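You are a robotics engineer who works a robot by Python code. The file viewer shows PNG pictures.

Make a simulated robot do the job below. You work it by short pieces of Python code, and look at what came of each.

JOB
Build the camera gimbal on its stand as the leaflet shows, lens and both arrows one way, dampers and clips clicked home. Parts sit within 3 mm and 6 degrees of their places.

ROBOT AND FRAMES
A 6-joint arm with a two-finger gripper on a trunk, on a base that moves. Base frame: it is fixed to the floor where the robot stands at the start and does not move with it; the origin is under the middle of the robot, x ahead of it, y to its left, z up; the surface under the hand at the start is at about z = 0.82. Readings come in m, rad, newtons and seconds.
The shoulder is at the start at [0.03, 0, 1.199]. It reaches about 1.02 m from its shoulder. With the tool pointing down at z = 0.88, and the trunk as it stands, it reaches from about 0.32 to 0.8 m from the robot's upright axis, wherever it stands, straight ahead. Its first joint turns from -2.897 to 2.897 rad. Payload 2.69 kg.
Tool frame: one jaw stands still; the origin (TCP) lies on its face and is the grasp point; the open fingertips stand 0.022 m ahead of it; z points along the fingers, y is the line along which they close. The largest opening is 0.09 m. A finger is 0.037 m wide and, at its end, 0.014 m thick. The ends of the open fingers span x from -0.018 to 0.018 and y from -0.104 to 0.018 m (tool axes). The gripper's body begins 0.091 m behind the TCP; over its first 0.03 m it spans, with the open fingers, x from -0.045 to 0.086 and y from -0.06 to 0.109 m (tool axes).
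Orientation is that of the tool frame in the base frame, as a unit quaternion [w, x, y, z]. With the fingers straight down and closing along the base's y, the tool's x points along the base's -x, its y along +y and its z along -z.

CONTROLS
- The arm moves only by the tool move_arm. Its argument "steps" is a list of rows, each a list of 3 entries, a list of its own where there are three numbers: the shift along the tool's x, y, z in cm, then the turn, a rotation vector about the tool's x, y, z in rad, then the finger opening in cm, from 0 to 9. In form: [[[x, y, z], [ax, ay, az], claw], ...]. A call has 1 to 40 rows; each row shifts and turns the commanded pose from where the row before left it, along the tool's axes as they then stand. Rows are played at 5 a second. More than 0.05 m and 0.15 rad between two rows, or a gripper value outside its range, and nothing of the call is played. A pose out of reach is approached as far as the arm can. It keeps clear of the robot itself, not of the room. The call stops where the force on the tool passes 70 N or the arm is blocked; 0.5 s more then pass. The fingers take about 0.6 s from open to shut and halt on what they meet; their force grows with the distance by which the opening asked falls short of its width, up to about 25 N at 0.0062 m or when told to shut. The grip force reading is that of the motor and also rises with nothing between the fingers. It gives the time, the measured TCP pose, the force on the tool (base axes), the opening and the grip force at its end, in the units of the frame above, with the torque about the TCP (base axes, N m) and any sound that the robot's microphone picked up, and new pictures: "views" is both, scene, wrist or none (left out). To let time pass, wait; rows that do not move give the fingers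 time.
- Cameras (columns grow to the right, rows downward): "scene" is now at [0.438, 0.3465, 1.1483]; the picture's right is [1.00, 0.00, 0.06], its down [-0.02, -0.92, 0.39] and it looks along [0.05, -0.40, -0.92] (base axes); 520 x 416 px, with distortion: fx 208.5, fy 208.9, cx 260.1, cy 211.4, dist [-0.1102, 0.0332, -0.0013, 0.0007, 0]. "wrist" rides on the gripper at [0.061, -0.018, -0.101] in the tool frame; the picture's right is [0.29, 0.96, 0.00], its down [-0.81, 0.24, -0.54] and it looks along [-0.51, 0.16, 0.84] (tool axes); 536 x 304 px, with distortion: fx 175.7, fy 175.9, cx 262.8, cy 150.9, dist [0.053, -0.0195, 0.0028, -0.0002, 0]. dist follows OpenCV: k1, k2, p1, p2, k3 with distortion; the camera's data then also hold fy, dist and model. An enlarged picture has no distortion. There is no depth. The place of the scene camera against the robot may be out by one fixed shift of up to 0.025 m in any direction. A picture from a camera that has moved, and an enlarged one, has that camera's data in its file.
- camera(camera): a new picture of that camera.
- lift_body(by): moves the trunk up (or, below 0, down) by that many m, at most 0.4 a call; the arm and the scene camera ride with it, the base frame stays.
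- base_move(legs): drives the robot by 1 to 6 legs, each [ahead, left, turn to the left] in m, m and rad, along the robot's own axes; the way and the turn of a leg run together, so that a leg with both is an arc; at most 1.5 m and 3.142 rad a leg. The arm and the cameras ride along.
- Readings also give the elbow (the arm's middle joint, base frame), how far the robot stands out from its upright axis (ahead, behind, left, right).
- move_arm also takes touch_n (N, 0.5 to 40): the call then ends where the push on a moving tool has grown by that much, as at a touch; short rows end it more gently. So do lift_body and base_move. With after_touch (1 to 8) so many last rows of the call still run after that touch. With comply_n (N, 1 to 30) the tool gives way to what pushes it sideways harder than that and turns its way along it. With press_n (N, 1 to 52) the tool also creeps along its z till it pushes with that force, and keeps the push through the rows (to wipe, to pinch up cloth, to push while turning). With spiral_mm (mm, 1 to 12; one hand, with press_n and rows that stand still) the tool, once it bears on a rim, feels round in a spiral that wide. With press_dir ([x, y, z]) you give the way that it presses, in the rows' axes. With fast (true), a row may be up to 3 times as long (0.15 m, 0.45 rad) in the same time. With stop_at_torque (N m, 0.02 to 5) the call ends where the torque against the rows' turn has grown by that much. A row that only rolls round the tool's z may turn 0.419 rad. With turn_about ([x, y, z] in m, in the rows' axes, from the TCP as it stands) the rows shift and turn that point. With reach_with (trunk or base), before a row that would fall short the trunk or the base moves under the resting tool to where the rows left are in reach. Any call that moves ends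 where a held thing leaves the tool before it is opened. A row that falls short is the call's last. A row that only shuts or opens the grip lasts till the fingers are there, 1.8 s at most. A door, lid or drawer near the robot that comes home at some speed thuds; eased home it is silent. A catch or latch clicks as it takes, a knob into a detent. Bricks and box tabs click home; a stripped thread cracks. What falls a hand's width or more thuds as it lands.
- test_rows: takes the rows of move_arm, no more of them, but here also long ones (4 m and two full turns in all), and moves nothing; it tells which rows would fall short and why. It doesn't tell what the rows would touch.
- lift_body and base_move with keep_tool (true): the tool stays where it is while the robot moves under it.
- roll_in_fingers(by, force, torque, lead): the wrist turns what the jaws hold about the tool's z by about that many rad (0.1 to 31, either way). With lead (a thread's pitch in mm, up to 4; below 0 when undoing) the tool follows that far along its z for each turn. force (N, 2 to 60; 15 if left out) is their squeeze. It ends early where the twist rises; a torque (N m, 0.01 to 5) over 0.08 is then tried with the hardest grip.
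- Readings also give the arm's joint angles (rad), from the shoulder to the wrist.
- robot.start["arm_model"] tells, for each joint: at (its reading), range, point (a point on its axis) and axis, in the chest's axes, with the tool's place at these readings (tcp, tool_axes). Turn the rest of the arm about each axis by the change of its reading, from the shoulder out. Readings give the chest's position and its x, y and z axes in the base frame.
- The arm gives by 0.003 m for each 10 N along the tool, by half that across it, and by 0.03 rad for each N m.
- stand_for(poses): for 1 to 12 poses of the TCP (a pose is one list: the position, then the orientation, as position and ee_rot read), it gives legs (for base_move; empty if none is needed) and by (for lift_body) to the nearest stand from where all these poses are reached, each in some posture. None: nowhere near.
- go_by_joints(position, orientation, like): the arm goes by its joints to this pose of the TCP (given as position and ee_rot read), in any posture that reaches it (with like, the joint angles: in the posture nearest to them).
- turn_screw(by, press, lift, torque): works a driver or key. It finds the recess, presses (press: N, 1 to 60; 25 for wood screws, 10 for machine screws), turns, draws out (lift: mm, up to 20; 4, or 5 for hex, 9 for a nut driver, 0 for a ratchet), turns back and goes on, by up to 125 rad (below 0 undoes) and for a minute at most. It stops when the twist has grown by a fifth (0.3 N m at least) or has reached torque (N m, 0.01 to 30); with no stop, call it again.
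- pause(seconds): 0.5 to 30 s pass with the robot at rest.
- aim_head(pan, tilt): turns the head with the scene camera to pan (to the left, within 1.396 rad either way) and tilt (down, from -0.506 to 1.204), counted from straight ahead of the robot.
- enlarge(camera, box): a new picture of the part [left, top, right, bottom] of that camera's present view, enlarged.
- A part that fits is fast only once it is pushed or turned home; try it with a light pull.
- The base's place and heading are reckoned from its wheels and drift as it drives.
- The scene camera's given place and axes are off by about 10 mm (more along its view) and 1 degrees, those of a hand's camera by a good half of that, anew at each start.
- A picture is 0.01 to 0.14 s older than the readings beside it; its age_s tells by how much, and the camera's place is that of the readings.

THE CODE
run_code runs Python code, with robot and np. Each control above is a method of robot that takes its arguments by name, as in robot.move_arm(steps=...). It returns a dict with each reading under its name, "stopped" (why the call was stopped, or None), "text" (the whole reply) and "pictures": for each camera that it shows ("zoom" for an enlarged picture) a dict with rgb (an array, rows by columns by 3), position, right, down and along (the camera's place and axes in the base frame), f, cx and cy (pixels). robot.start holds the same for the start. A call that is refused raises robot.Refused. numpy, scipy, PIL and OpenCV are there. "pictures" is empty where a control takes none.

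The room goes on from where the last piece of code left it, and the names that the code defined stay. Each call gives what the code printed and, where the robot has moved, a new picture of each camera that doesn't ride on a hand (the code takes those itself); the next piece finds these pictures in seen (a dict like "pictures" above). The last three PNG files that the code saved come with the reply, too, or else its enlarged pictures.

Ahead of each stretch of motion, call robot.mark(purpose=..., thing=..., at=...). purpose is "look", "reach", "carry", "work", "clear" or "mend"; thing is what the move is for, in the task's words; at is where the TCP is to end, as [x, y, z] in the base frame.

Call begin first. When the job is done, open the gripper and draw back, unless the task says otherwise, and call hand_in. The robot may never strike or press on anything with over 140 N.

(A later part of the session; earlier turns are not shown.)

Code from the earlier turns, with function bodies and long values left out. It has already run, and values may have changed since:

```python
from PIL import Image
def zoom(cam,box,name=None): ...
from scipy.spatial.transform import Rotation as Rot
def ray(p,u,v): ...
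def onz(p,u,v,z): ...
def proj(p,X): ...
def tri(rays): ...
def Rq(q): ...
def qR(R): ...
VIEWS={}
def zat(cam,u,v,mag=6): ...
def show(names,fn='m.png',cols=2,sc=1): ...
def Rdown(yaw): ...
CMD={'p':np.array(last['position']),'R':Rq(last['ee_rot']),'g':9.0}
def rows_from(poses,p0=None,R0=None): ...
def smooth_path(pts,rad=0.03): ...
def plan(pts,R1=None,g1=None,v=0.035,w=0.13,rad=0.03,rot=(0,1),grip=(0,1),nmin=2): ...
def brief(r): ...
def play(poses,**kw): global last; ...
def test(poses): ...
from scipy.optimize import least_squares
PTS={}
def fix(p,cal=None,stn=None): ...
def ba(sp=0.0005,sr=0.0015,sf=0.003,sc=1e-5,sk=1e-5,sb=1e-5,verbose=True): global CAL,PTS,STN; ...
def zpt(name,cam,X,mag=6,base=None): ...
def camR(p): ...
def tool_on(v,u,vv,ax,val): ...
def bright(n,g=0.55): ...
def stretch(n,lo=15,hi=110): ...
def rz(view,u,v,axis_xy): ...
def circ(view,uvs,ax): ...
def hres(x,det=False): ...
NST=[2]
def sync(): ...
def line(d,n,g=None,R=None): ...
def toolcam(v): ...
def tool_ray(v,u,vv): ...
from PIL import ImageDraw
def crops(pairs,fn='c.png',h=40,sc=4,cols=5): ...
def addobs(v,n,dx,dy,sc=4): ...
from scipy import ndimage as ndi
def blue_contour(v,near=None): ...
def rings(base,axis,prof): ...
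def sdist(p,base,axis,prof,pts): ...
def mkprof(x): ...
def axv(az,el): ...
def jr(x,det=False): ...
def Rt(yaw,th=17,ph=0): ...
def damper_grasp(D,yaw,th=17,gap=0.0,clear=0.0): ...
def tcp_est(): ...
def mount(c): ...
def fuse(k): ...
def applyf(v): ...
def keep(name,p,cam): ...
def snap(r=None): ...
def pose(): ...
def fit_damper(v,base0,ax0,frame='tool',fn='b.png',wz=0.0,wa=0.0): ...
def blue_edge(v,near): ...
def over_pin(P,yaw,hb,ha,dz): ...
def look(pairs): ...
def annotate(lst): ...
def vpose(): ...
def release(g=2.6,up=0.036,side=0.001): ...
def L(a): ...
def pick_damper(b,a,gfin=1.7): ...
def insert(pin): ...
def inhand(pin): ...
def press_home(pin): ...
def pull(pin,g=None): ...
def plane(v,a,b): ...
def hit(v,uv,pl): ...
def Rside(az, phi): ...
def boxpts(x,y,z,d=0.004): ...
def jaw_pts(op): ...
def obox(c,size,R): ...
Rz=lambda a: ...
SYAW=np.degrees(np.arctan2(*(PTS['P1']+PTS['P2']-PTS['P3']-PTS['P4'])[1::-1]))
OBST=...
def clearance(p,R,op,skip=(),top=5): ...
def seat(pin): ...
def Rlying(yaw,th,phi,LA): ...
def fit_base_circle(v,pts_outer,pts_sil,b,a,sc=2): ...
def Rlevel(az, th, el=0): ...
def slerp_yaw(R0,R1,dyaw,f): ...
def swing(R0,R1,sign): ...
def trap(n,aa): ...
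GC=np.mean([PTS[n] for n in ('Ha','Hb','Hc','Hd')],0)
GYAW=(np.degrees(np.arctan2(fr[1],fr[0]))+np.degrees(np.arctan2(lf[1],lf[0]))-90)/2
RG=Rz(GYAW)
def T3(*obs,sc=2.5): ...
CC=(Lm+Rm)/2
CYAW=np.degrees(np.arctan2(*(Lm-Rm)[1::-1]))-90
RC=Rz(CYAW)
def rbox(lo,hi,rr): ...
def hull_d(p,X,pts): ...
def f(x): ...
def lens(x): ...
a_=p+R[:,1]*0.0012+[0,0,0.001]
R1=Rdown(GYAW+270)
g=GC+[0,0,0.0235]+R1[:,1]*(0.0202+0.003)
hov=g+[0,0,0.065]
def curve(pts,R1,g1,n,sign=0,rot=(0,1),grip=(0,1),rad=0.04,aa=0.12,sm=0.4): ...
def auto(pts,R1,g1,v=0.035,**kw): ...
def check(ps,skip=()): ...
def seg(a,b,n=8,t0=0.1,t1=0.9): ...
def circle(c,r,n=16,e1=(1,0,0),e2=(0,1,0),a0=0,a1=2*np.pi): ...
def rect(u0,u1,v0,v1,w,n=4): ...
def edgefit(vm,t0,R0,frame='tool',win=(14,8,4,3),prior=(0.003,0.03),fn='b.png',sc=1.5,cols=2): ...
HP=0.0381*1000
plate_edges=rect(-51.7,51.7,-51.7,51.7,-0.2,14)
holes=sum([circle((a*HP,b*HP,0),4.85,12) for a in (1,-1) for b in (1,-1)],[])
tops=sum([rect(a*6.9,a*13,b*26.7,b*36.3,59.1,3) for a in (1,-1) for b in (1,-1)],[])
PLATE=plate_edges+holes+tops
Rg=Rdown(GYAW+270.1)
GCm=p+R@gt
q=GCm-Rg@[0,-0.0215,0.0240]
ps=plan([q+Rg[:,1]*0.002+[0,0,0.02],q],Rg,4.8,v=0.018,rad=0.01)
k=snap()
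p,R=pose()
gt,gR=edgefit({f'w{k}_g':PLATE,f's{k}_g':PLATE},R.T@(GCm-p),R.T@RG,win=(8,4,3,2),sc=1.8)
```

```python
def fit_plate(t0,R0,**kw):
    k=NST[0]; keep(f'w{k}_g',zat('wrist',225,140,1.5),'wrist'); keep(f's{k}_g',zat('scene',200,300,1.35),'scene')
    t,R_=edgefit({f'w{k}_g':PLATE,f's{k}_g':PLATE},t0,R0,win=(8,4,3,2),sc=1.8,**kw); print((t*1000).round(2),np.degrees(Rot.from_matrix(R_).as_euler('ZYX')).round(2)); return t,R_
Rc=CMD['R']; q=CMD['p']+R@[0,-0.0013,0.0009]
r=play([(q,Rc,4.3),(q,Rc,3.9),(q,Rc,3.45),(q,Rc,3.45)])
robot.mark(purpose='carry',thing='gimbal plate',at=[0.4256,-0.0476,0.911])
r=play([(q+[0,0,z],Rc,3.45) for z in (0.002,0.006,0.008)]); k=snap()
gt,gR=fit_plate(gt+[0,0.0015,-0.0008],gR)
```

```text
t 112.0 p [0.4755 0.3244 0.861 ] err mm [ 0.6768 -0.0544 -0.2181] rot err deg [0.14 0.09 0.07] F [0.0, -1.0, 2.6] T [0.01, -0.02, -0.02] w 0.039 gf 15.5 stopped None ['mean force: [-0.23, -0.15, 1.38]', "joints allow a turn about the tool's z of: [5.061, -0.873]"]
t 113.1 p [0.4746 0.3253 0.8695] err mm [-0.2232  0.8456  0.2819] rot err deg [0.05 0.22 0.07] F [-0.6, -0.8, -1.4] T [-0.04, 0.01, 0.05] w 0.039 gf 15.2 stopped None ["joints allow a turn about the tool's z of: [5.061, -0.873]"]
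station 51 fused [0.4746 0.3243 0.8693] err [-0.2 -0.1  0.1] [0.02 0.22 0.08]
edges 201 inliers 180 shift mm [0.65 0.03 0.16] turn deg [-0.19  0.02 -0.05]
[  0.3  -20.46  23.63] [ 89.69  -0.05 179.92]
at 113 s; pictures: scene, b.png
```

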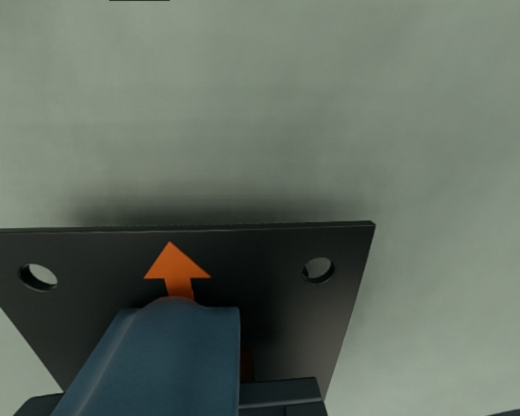

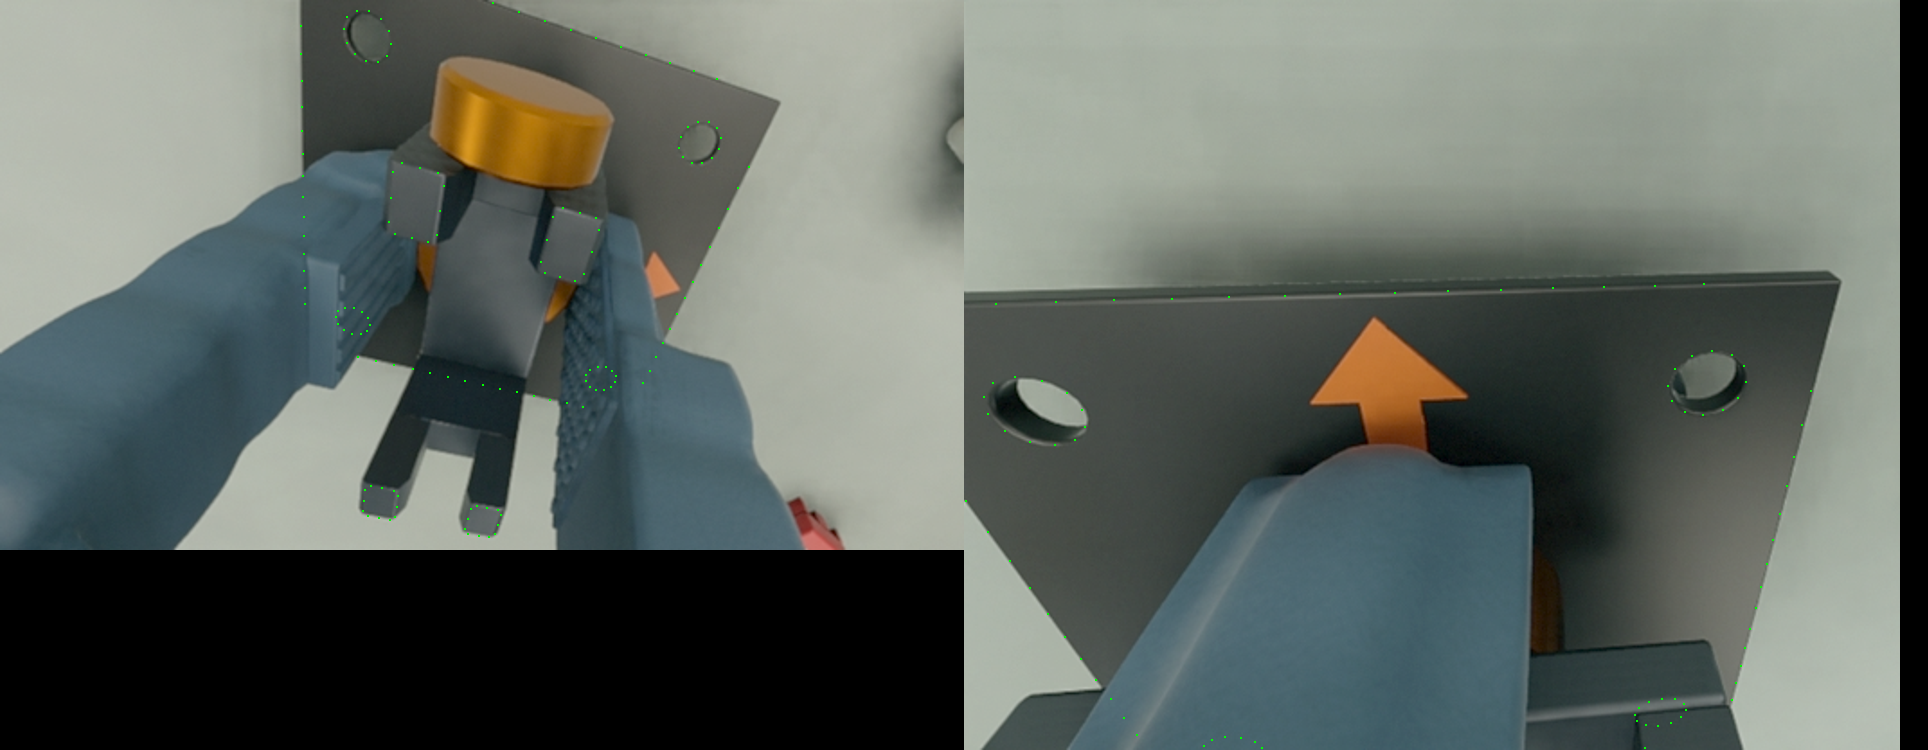

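```python
sync()
SC=np.mean([PTS[n] for n in ('P1','P2','P3','P4')],0); ZW=np.mean([PTS[n][2] for n in ('W1','W2','W3','W4')])
RS=Rz(SYAW+180); GS=np.array([SC[0],SC[1],ZW+0.020+0.003]); print(GS)
R1=RS@gR.T; tgt=GS+[0,0,0.027]-R1@gt
for n in ('armL','armR'): del OBST[n]
p=CMD['p']
ps=auto([[p[0],p[1]-0.005,0.935],tgt+[0,0.02,0.018],tgt],R1,3.45,v=0.03,rot=(0.15,0.85))
if check(ps):
    r=play(ps); k=snap(); gt,gR=fit_plate(gt,gR); show([f'w{k}'],'a.png',sc=2)
    p,R=pose(); print((p+R@gt-GS)*1000,np.degrees(Rot.from_matrix(R@gR@RS.T).as_rotvec()))
```

```text
[ 0.4457 -0.0444  0.8874]
17 every row is in reach [(16.6, 'finger', 'gplate'), (37.7, 'finger', 'gplate'), (64.8, 'finger', 'gplate'), (63.3, 'finger', 'campart'), (56.8, 'finger', 'campart'), (56.7, 'finger', 'campart'), (58.4, 'finger', 'campart'), (61.4, 'finger', 'campart'), (67.5, 'jaw', 'campart'), (69.7, 'jaw', 'campart'), (77.0, 'finger', 'T1'), (57.0, 'finger', 'T1'), (41.9, 'finger', 'T4'), (38.6, 'finger', 'T4'), (38.1, 'finger', 'T4'), (27.6, 'finger', 'T4'), (25.2, 'finger', 'T4')]
t 117.4 p [ 0.4264 -0.0478  0.9379] err mm [ 0.9035 -0.516  -0.1151] rot err deg [ 0.01 -0.12  0.01] F [-0.4, -1.0, -1.3] T [0.03, 0.05, 0.01] w 0.039 gf 15.2 stopped None ["joints allow a turn about the tool's z of: [4.887, -1.047]"]
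station 52 fused [ 0.4259 -0.0474  0.9383] err [ 0.4 -0.2  0.2] [ 0.02 -0.08  0.07]
edges 203 inliers 192 shift mm [-0.    0.01  0.05] turn deg [-0.01  0.05 -0.03]
[  0.3  -20.44  23.68] [ 89.66  -0.04 179.97]
[ 0.4547 -0.1286 27.2287] [-0.0239 -0.0798  0.1054]
at 117 s; pictures: scene, b.png, a.png
```

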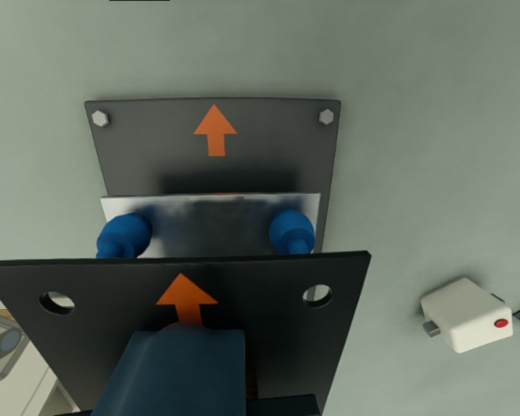

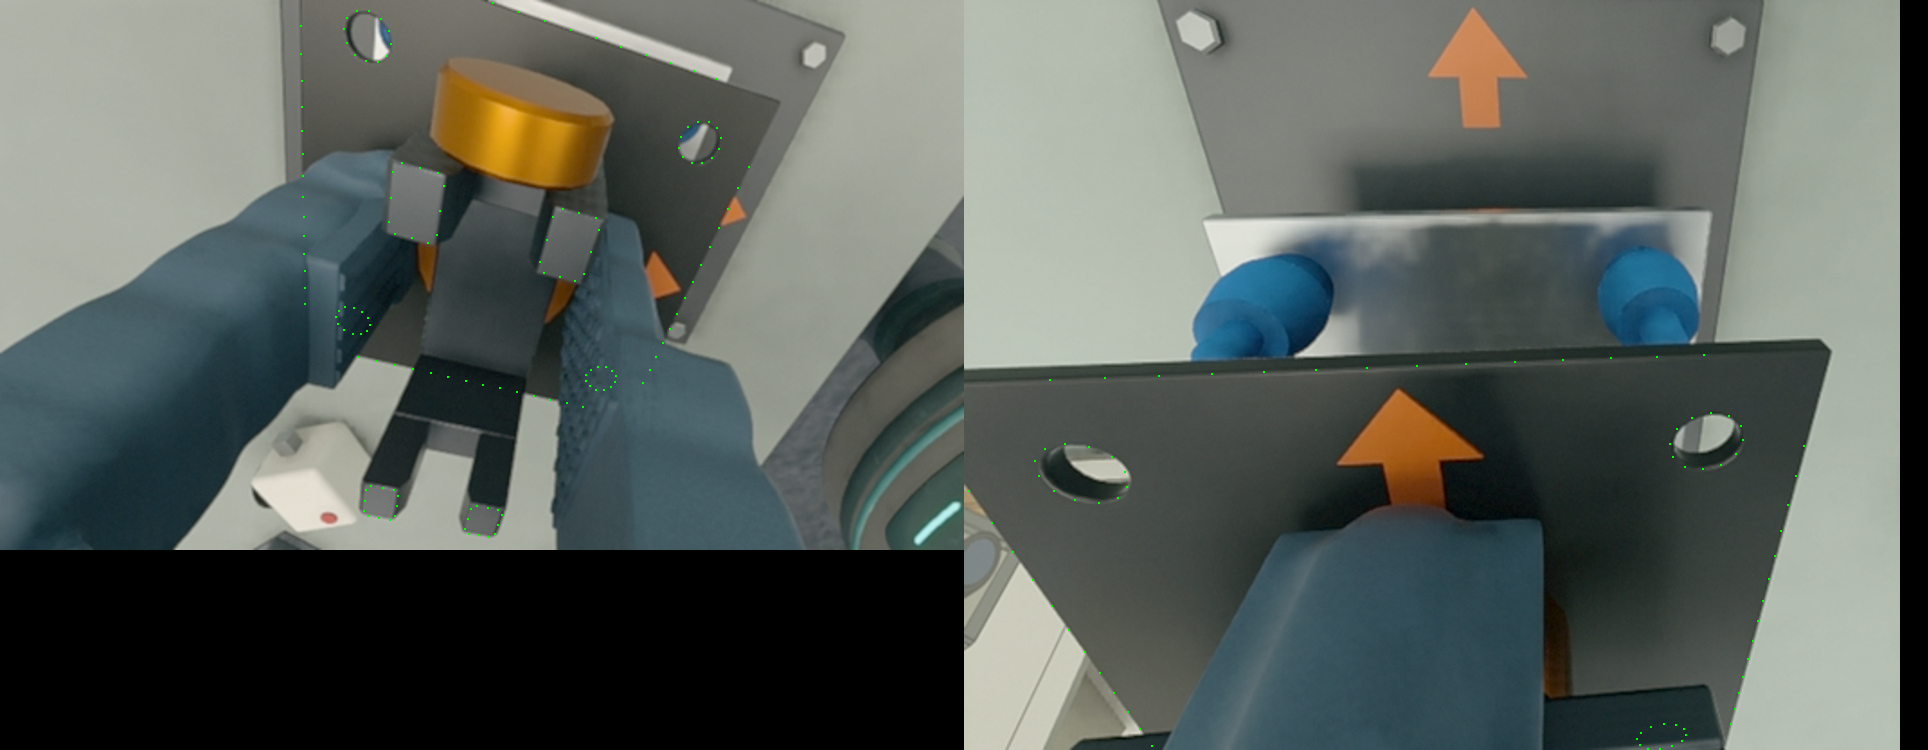

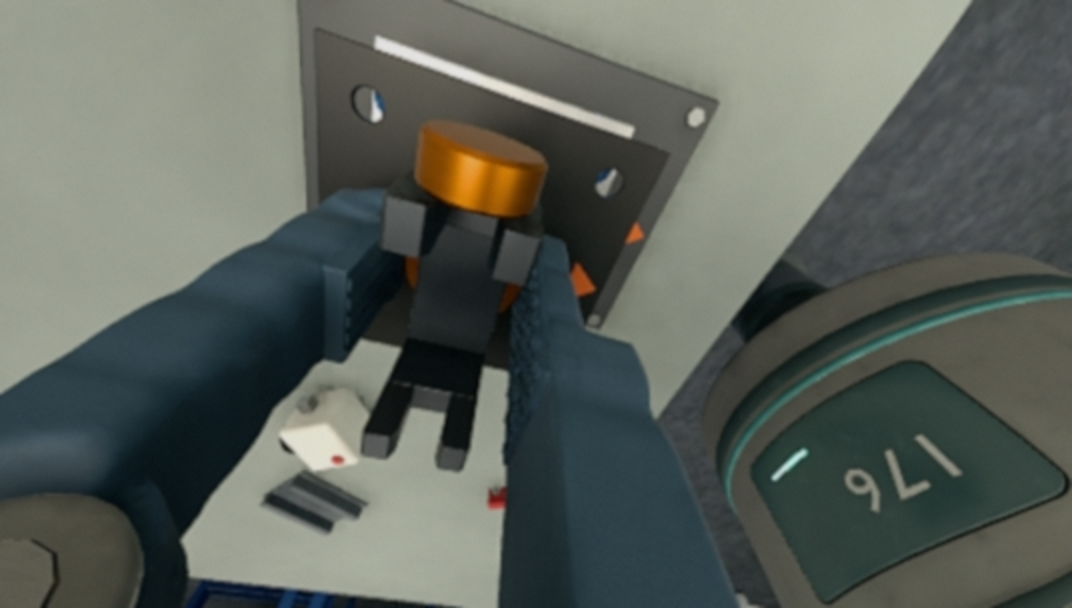

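```python
def SL(n): return RS.T@(PTS[n]-GS)*1000
print([SL(n).round(1) for n in ('W1','W2','W3','W4','SA','SAl','SAr','P1','P2','P3','P4')])
STAND=seg(SL('W3'),SL('W4'),20)+seg(SL('W2'),SL('W3'),20)+seg(SL('W1'),SL('W4'),20,.02,.98)+seg(SL('W2'),SL('W1'),20,.01,.9)+seg(SL('W3'),SL('W4'),3,.01,.05)+seg(SL('W3'),SL('W2'),4,.02,.12)+seg(SL('SA'),SL('SAl'),8)+seg(SL('SA'),SL('SAr'),8)
SH=sum([circle([*SL(n)[:2],-3.1],7.95,20) for n in ('P3','P4')],[])
k=NST[0]; p,R=pose()
keep(f's{k}_st',zat('scene',212,180,1.9),'scene'); keep(f'w{k}_st',zat('wrist',265,70,2.3),'wrist')
st,sR=edgefit({f'w{k}_st':seg(SL('W2'),SL('W3'),20)+seg(SL('W3'),SL('W4'),3,.01,.04)+seg(SL('W2'),SL('W1'),3,.01,.04)+seg(SL('SA'),SL('SAl'),5,.1,.5)+seg(SL('SA'),SL('SAr'),5,.1,.5),f's{k}_st':seg(SL('W3'),SL('W4'),20)+seg(SL('W4'),SL('W1'),5,.02,.15)+seg(SL('W3'),SL('W2'),4,.02,.12)+seg(SL('SA'),SL('SAl'),8)+seg(SL('SA'),SL('SAr'),8)+SH},R.T@(GS-p),R.T@RS,win=(6,4,3,2),sc=1.8)
print('stand - plate in tool',((st-gt)*1000).round(2),np.degrees(Rot.from_matrix(sR@gR.T).as_rotvec()))
```

```text
[array([-53.4, -53.1, -23. ]), array([-53.2,  53.3, -23. ]), array([ 53.1,  53.4, -23. ]), array([ 53.1, -53.3, -23. ]), array([ 95.9,  -0.1, -58.3]), array([ 79.8, -12.8, -58.3]), array([ 79.9,  12.9, -58.3]), array([-38. , -38. , -16.1]), array([-38.,  38., -16.]), array([ 38. ,  38. , -16.1]), array([ 38. , -38. , -16.1])]
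edges 117 inliers 110 shift mm [ 0.17 -0.29 -0.69] turn deg [ 0.56 -0.76 -0.09]
stand - plate in tool [-0.06  0.16 26.54] [ 0.4837 -0.7947  0.016 ]
at 117 s; pictures: b.png
```

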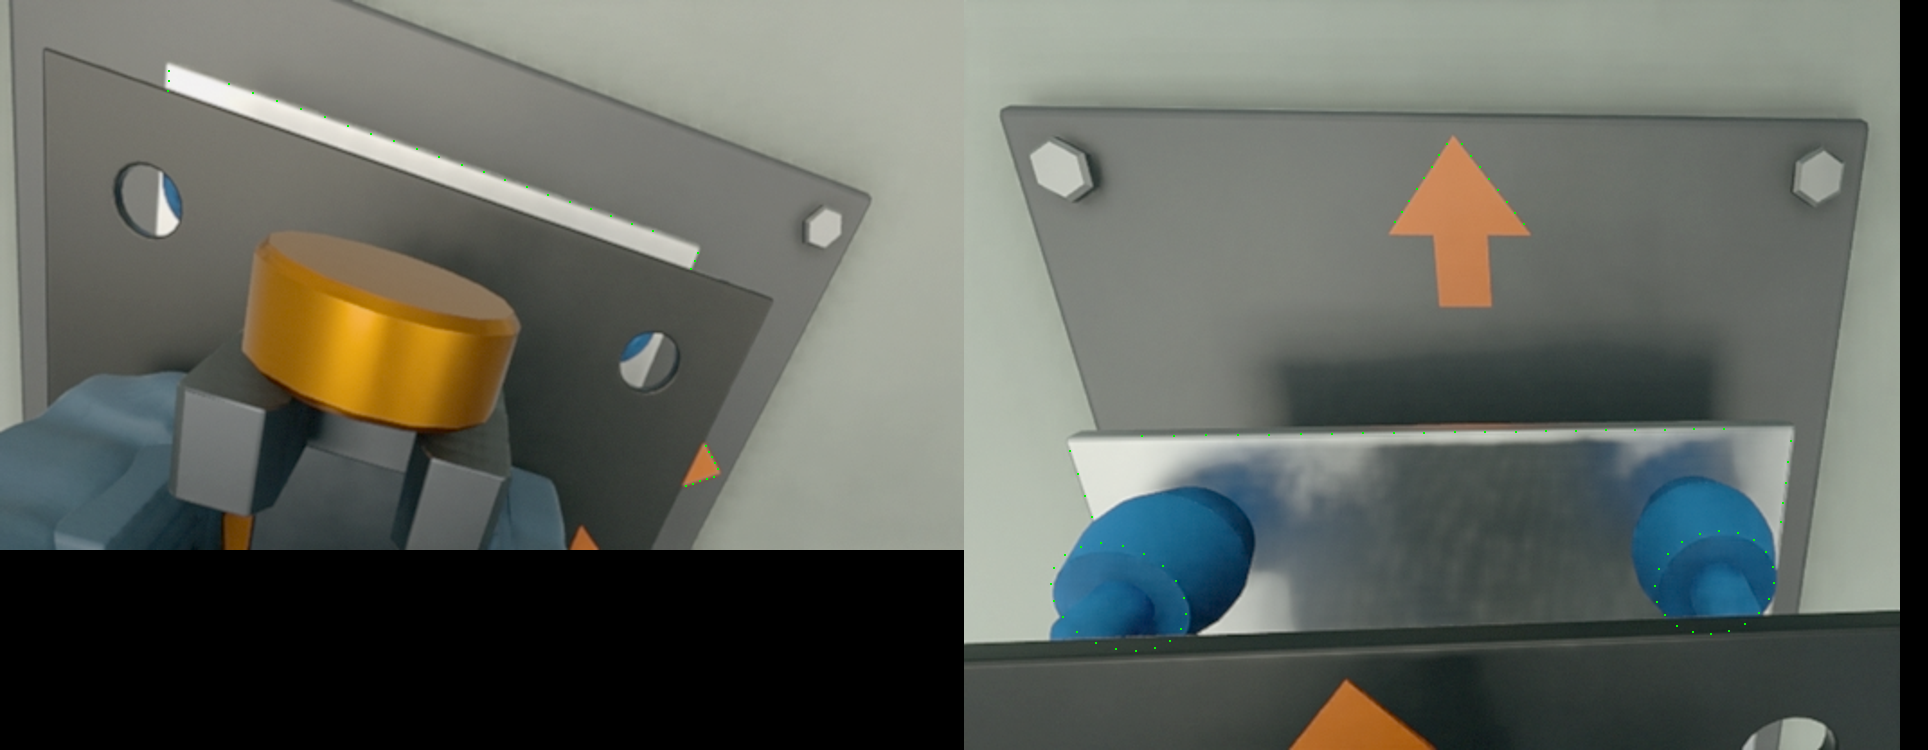

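```python
q=CMD['p']; Rc=CMD['R']
r=play([(q-[0.0001,0,z/1000],Rc,3.45) for z in (4,9,13.5,16.5,18.5,20,21)],touch_n=4); k=snap()
gt2,gR2=fit_plate(gt,gR); p,R=pose(); print((p+R@gt2-GS)*1000)
```

```text
t 119.3 p [ 0.4255 -0.0471  0.9175] err mm [0.1035 0.184  0.4849] rot err deg [ 0.02 -0.28  0.17] F [0.2, 0.4, -0.3] T [-0.02, -0.01, 0.02] w 0.039 gf 14.5 stopped None ["joints allow a turn about the tool's z of: [4.887, -1.047]"]
station 53 fused [ 0.426  -0.0473  0.9173] err [0.6 0.  0.3] [-0.   -0.23  0.15]
edges 203 inliers 192 shift mm [ 0.02 -0.06  0.  ] turn deg [ 0.05  0.02 -0.04]
[  0.32 -20.5   23.68] [ 89.62  -0.09 179.98]
[0.6701 0.0706 6.365 ]
at 119 s; pictures: scene, b.png
```

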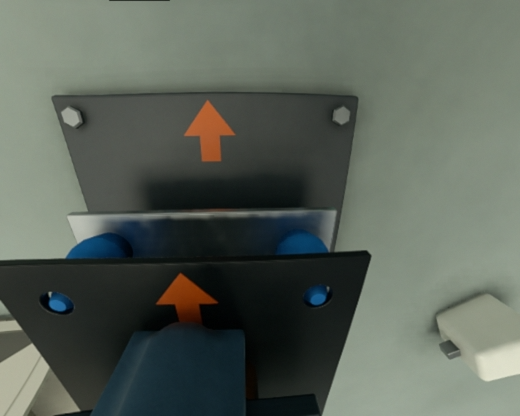

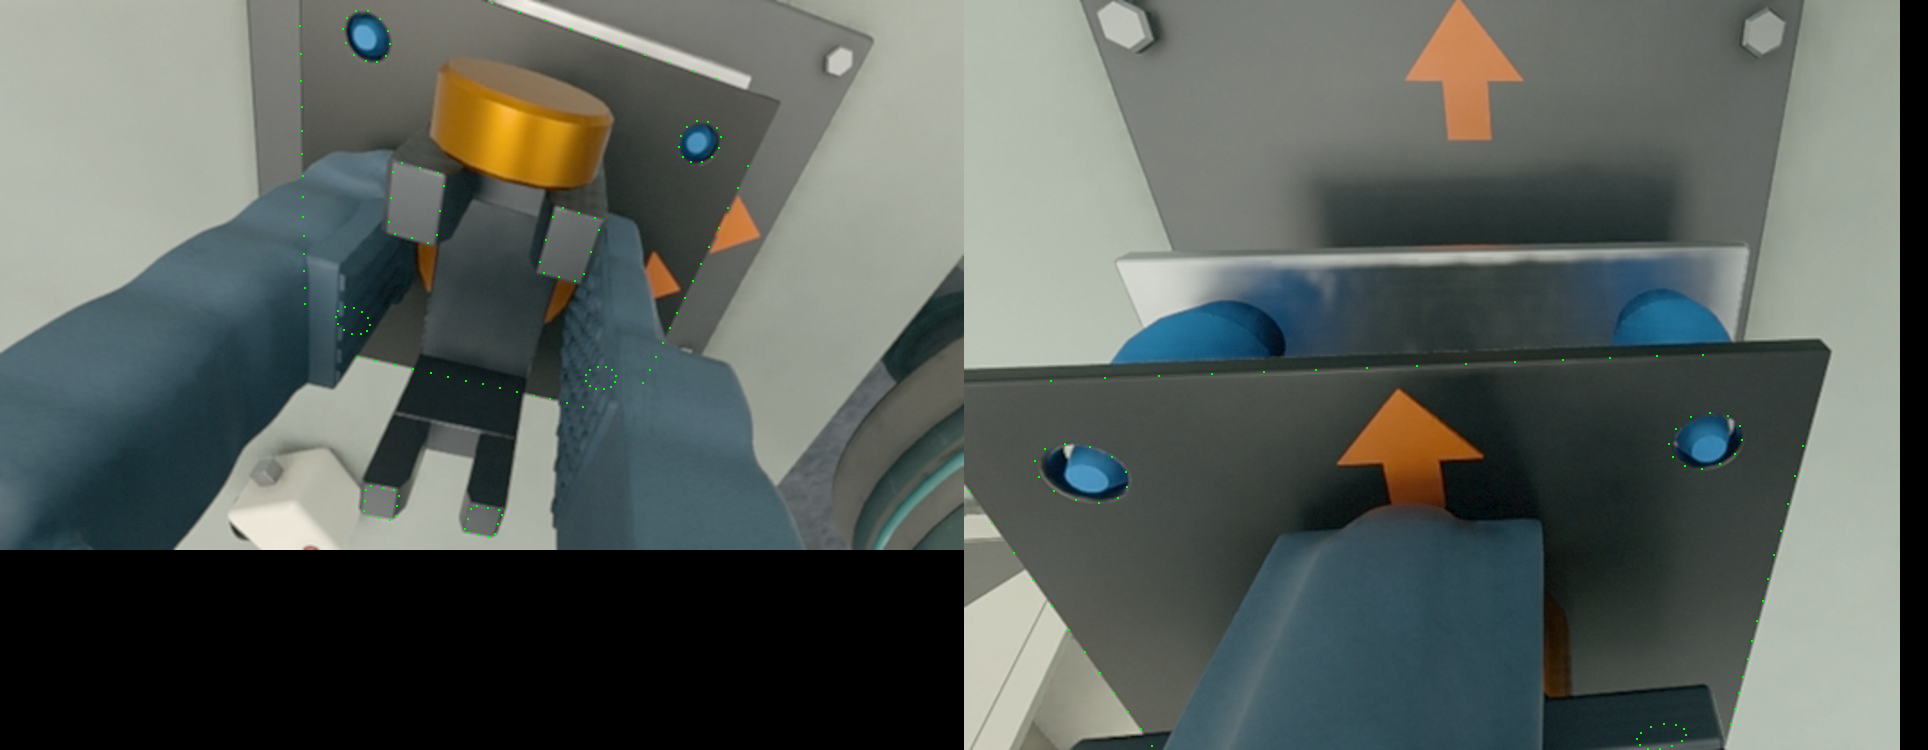

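```python
q=CMD['p']; robot.mark(purpose='work',thing='gimbal plate',at=L(q-[0,0,0.006]))
r=play([(q-[0,0,z/1000],Rc,3.45) for z in (1.5,3,4.3,5.4,6.4,7.2,8.0)],touch_n=10); k=snap()
gt2,gR2=fit_plate(gt,gR); p,R=pose(); print((p+R@gt2-GS)*1000)
```

```text
t 120.8 p [ 0.4268 -0.0484  0.9111] err mm [ 1.4035 -1.116   2.0849] rot err deg [-0.    0.04  0.01] F [0.7, -1.9, 3.3] T [0.03, 0.05, 0.08] w 0.039 gf 15.6 stopped None ["joints allow a turn about the tool's z of: [4.887, -1.047]"]
station 54 fused [ 0.4259 -0.0483  0.9113] err [ 0.5 -1.   2.3] [-0.01 -0.04  0.03]
edges 197 inliers 183 shift mm [-0.05 -0.08 -0.04] turn deg [ 0.14 -0.2  -0.11]
[  0.25 -20.52  23.64] [ 89.56  -0.18 179.77]
[ 0.4623 -0.9587  0.2977]
at 121 s; pictures: scene, b.png
```

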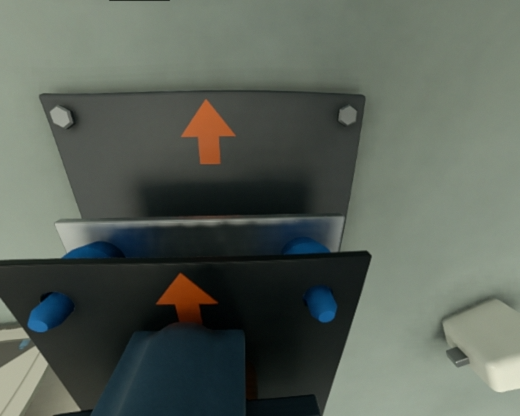

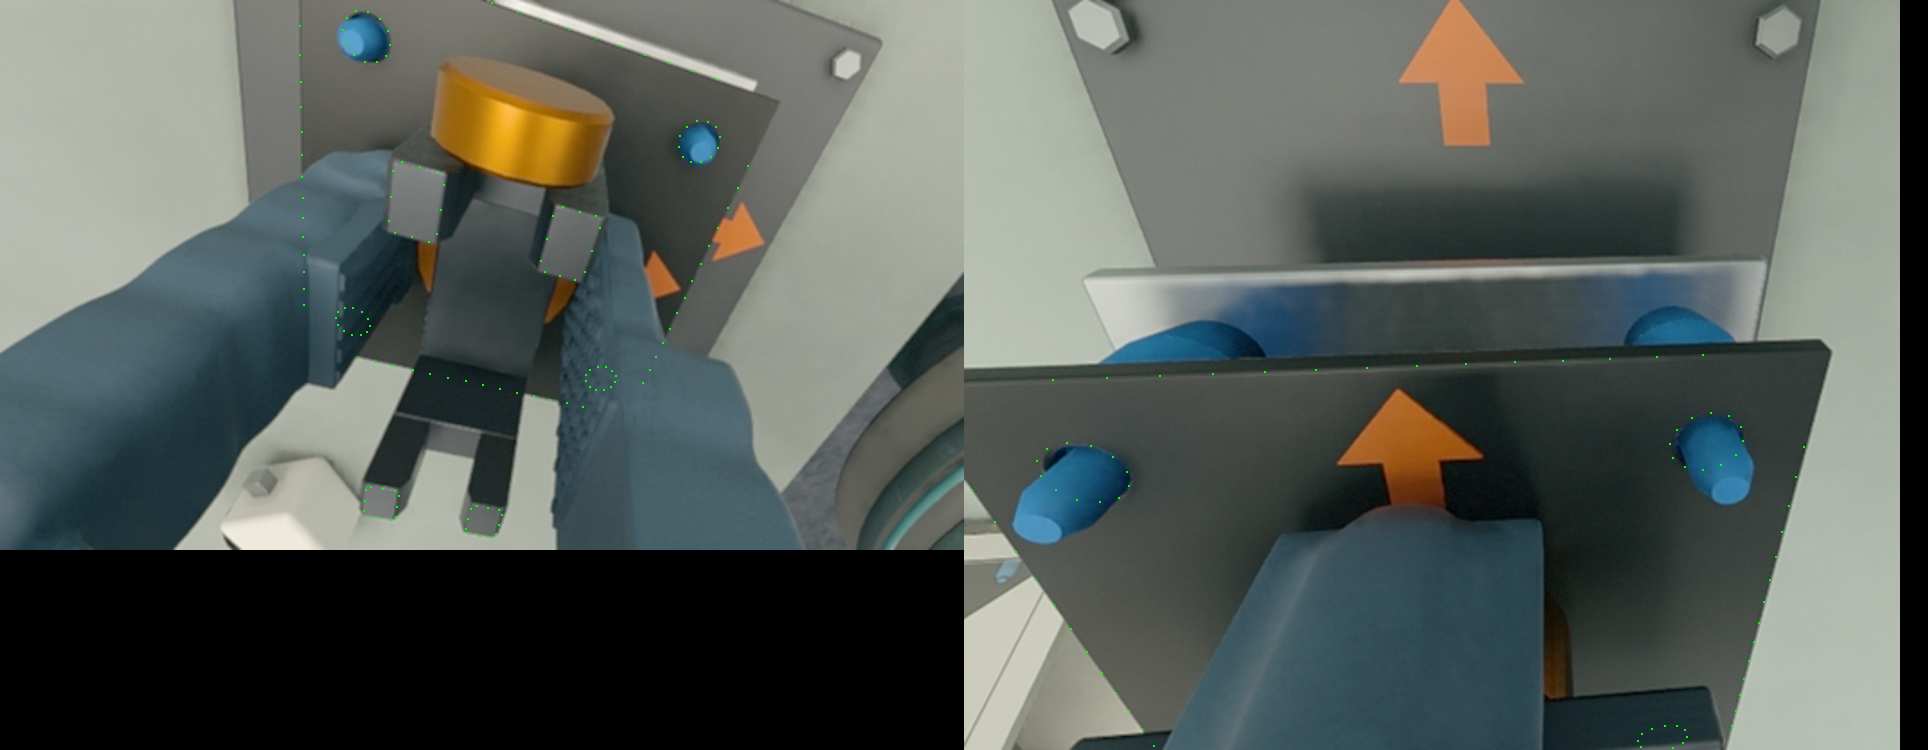

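```python
q=CMD['p']
r=play([(q+[0,0.0003,-z/1000],Rc,3.15) for z in (0.9,1.8,2.7,3.6)],touch_n=18); k=snap()
gt2,gR2=fit_plate(gt,gR,fn=None); p,R=pose(); print((p+R@gt2-GS)*1000)
```

```text
t 121.8 p [ 0.4269 -0.0483  0.911 ] err mm [ 1.5035 -1.316   5.5849] rot err deg [-0.    0.04  0.01] F [-1.1, -1.4, 16.0] T [-0.02, -0.02, -0.04] w 0.039 gf 24.6 stopped None ["joints allow a turn about the tool's z of: [4.887, -1.222]"]
station 55 fused [ 0.426  -0.0482  0.9112] err [ 0.6 -1.2  5.8] [-0.02 -0.06  0.02]
edges 198 inliers 186 shift mm [-0.03  0.03 -0.07] turn deg [ 0.12 -0.22 -0.08]
[  0.26 -20.41  23.61] [ 89.58  -0.16 179.75]
[ 0.4555 -0.9114  0.274 ]
at 122 s; pictures: scene, 472_zoom.png, 473_zoom.png
```

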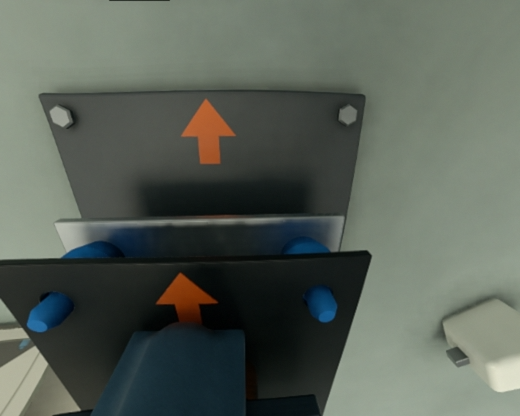

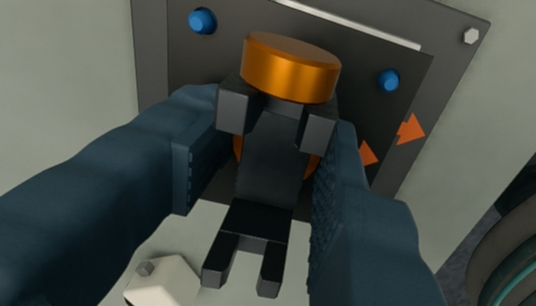

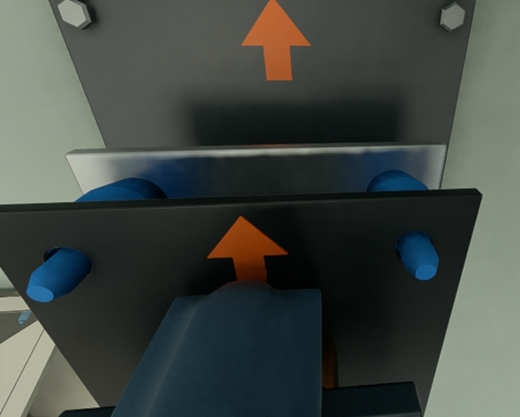

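```python
X=onz(fix('s7_Gb'),128,239,GC[2]); o,d=ray(fix('s7_Gb'),175,231); t=((X[:2]-o[:2])@d[:2])/(d[:2]@d[:2]); print('thickness',(GC[2]-(o+t*d)[2])*1000)
k=NST[0]
for n in '234': PTS['T'+n]=PTS['P'+n]+[0,0,0.0224]
zpt('s55_T3','scene',PTS['T3']-[0,0,.003]);zpt('s55_T4','scene',PTS['T4']-[0,0,.003]);zpt('w55_T3','wrist',PTS['T3']-[0,0,.003]);zpt('w55_T2','wrist',PTS['T2']-[0,0,.003])
tip=lambda n: circle([*SL('P'+n)[:2],6.35],2.2,16)
tt,tR=edgefit({'s55_T3':tip('3'),'s55_T4':tip('4'),'w55_T3':tip('3'),'w55_T2':tip('2')},R.T@(GS-p),R.T@RS,win=(14,8,4,3),sc=1.5,fn='a.png')
ht,hR=edgefit({v:holes for v in ('s55_T3','s55_T4','w55_T3','w55_T2')},gt2,gR2,win=(8,4,3),sc=1.5)
print((tt-ht)*1000,(tt-gt2)*1000,np.degrees(Rot.from_matrix(tR@hR.T).as_rotvec()))
```

```text
thickness 2.8076323084488264
edges 64 inliers 61 shift mm [ 0.33 -0.87 -0.53] turn deg [ 0.08 -0.14 -0.09]
edges 40 inliers 30 shift mm [-0.27 -0.14  0.22] turn deg [-0.61  0.07  0.17]
[-0.3689 -0.429  -0.4848] [-0.6423 -0.5672 -0.261 ] [ 0.523  -0.0556 -0.1294]
at 122 s; pictures: a.png, b.png
```

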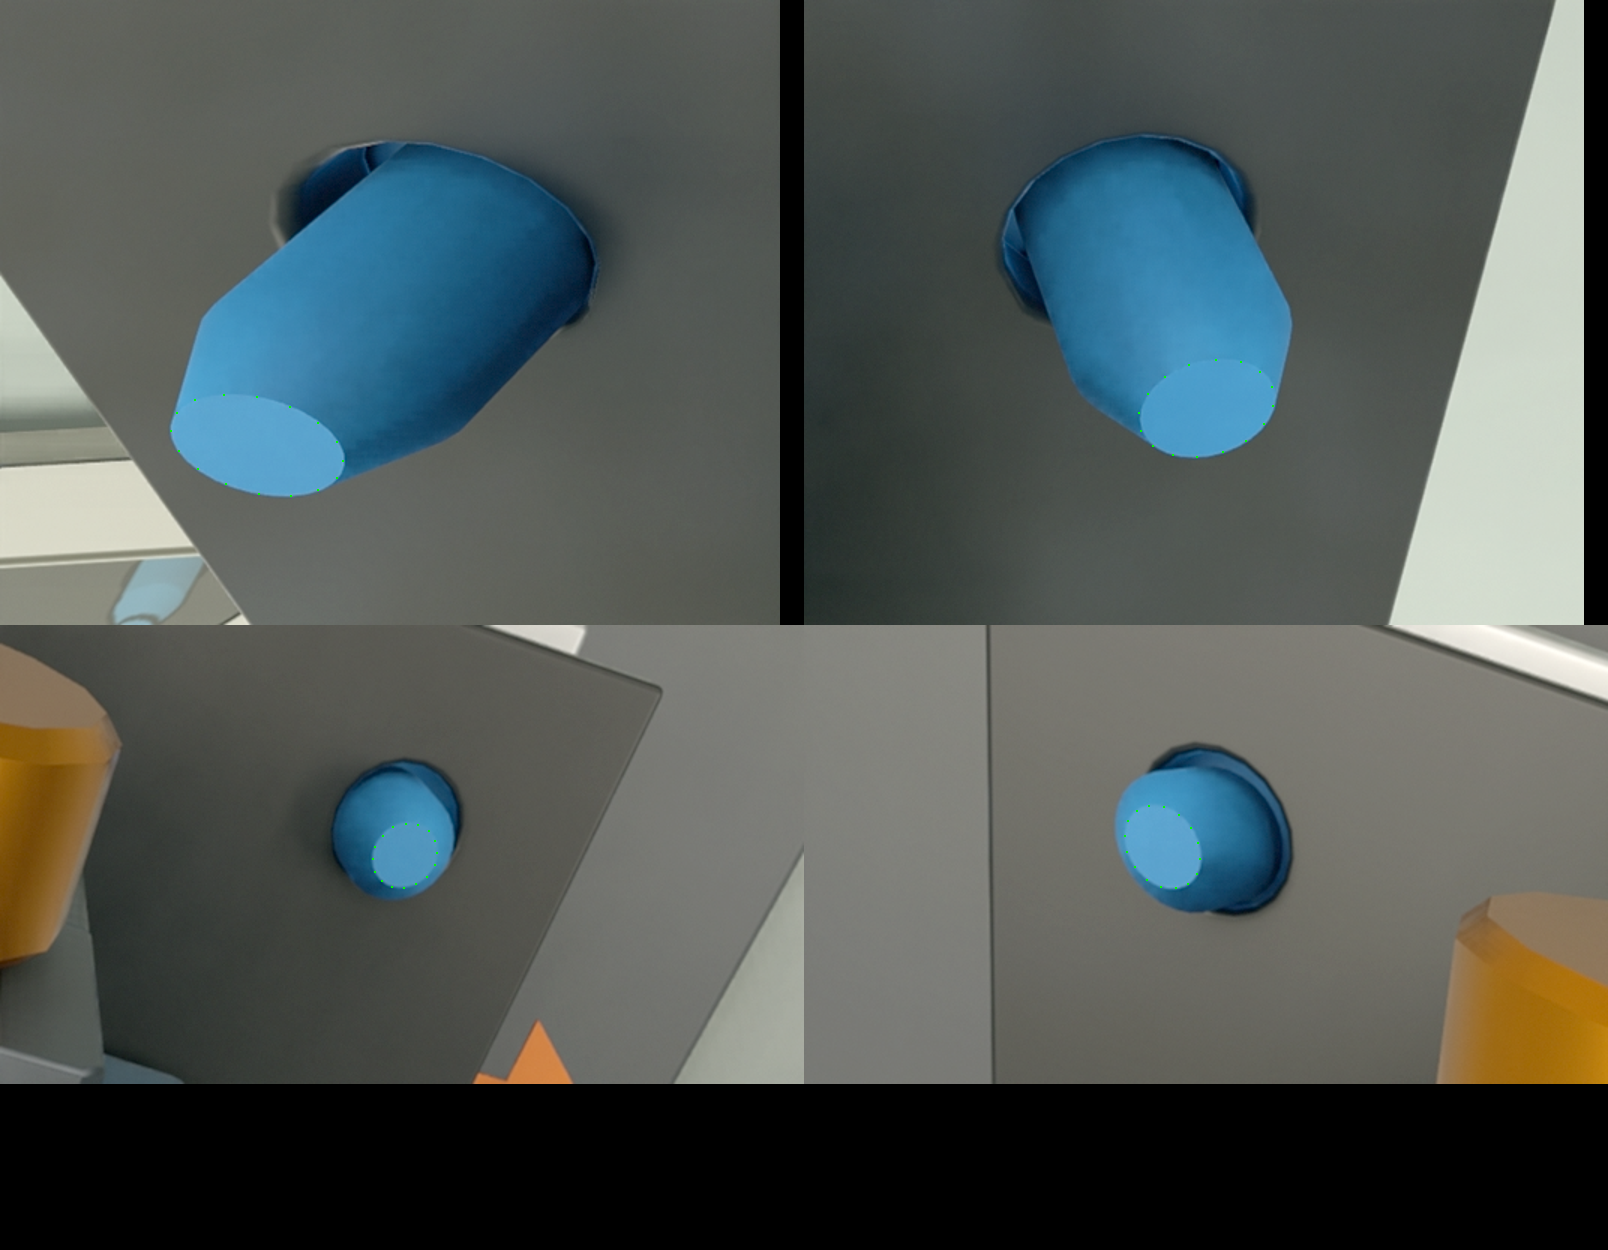

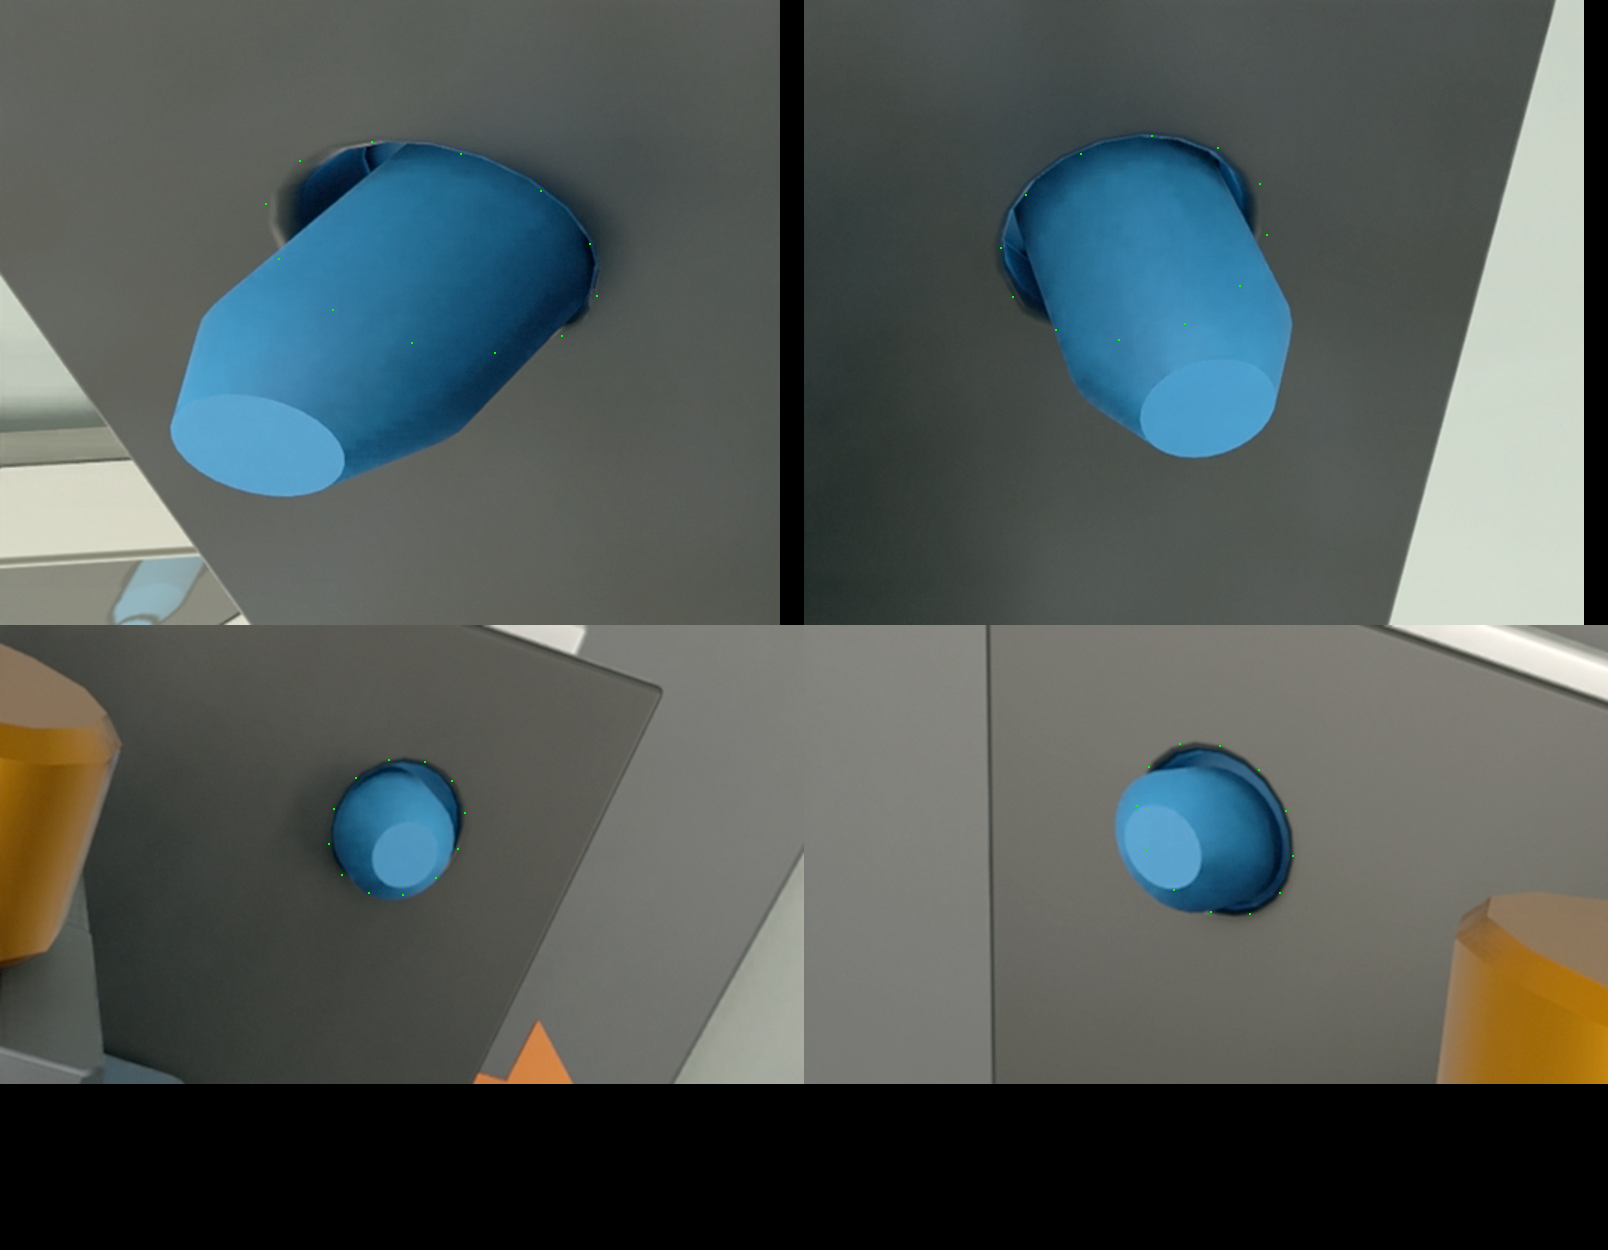

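```python
p,R=pose(); GP=p+R@gt2; RGP=R@gR2; RGP=Rz(np.degrees(np.arctan2(RGP[1,0],RGP[0,0]))); print(GP,RGP[:,0])
Rc=CMD['R']; q=CMD['p']+[0,0,0.0052]; y=Rc[:,1]
ps=[(q,Rc,3.15),(q,Rc,4.8),(q+y*0.002+[0,0,0.002],Rc,4.8)]+[(q+y*0.003+[0,0,z],Rc,5.0) for z in (0.012,0.035,0.06,0.072)]
robot.mark(purpose='clear',thing='gimbal plate',at=L(ps[-1][0])); r=play(ps); k=snap(); p,R=pose()
zpt(f'w{k}_g','wrist',GP+[0,0,0.015],2.0); zpt(f's{k}_g','scene',GP+[0,0,0.01],1.9)
t_,R_=edgefit({f'w{k}_g':PLATE,f's{k}_g':PLATE},R.T@(GP-p),R.T@RGP,win=(6,4,3,2),sc=1.8,fn='c.png'); print((p+R@t_-GS)*1000,np.degrees(Rot.from_matrix(R@R_@RS.T).as_rotvec()))
OBST['armL']=obox(GP+RGP@[0,0.038,0.037],[0.028,0.024,0.045],RGP); OBST['armR']=obox(GP+RGP@[0,-0.0315,0.037],[0.028,0.01,0.045],RGP)
OBST['gplate']=obox(GP-[0,0,0.0015],[0.104,0.104,0.003],RGP); OBST['rest']=obox([GC[0],GC[1],0.828],[0.06,0.1,0.015],RG)
sync()
R1=Rdown(CYAW+90); g=CC+RC@[-0.0236-0.003,0,0.0348]; hov=g+[0,0,0.045]
ps=auto([CMD['p']+[0.002,0.01,0.02],hov+[0,-0.03,0.06],hov],R1,6.5,rot=(0.1,0.8),grip=(0.1,0.7))
if check(ps):
    robot.mark(purpose='reach',thing='camera',at=L(g)); r=play(ps); k=snap(); show([f'w{k}'],'a.png',sc=2)
```

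```text
[ 0.4462 -0.0453  0.8876] [-0.9863 -0.1652 -0.    ]
t 123.8 p [ 0.4225 -0.0469  0.9828] err mm [0.066  0.5571 0.1825] rot err deg [0.07 0.13 0.01] F [1.2, -0.7, -0.1] T [-0.01, -0.01, 0.01] w 0.0509 gf 0.1 stopped None ["joints allow a turn about the tool's z of: [4.887, -1.047]"]
station 56 fused [ 0.4219 -0.0474  0.983 ] err [-0.5  0.   0.4] [0.05 0.03 0.05]
edges 262 inliers 239 shift mm [-0.78 -0.11  0.23] turn deg [ 0.11 -0.1   0.11]
[ 0.4415 -0.1259  0.0469] [ 0.1118 -0.0924  0.0149]
9 every row is in reach [(28.8, 'finger', 'armR'), (26.9, 'finger', 'armR'), (25.3, 'finger', 'armR'), (47.3, 'finger', 'armR'), (74.5, 'finger', 'armR'), (89.7, 'finger', 'campart'), (63.6, 'finger', 'campart'), (31.9, 'finger', 'campart'), (17.0, 'finger', 'campart')]
t 126.5 p [0.4709 0.1725 0.8991] err mm [ 1.9303 -0.4055 -1.3   ] rot err deg [ 0.1   0.21 -0.04] F [-0.6, -0.2, 0.0] T [0.02, 0.0, 0.0] w 0.065 gf 0.1 stopped None ["joints allow a turn about the tool's z of: [4.887, -1.047]"]
station 57 fused [0.4703 0.1722 0.8993] err [ 1.4 -0.7 -1.1] [ 0.02  0.23 -0.02]
at 127 s; pictures: scene, c.png, a.png
```

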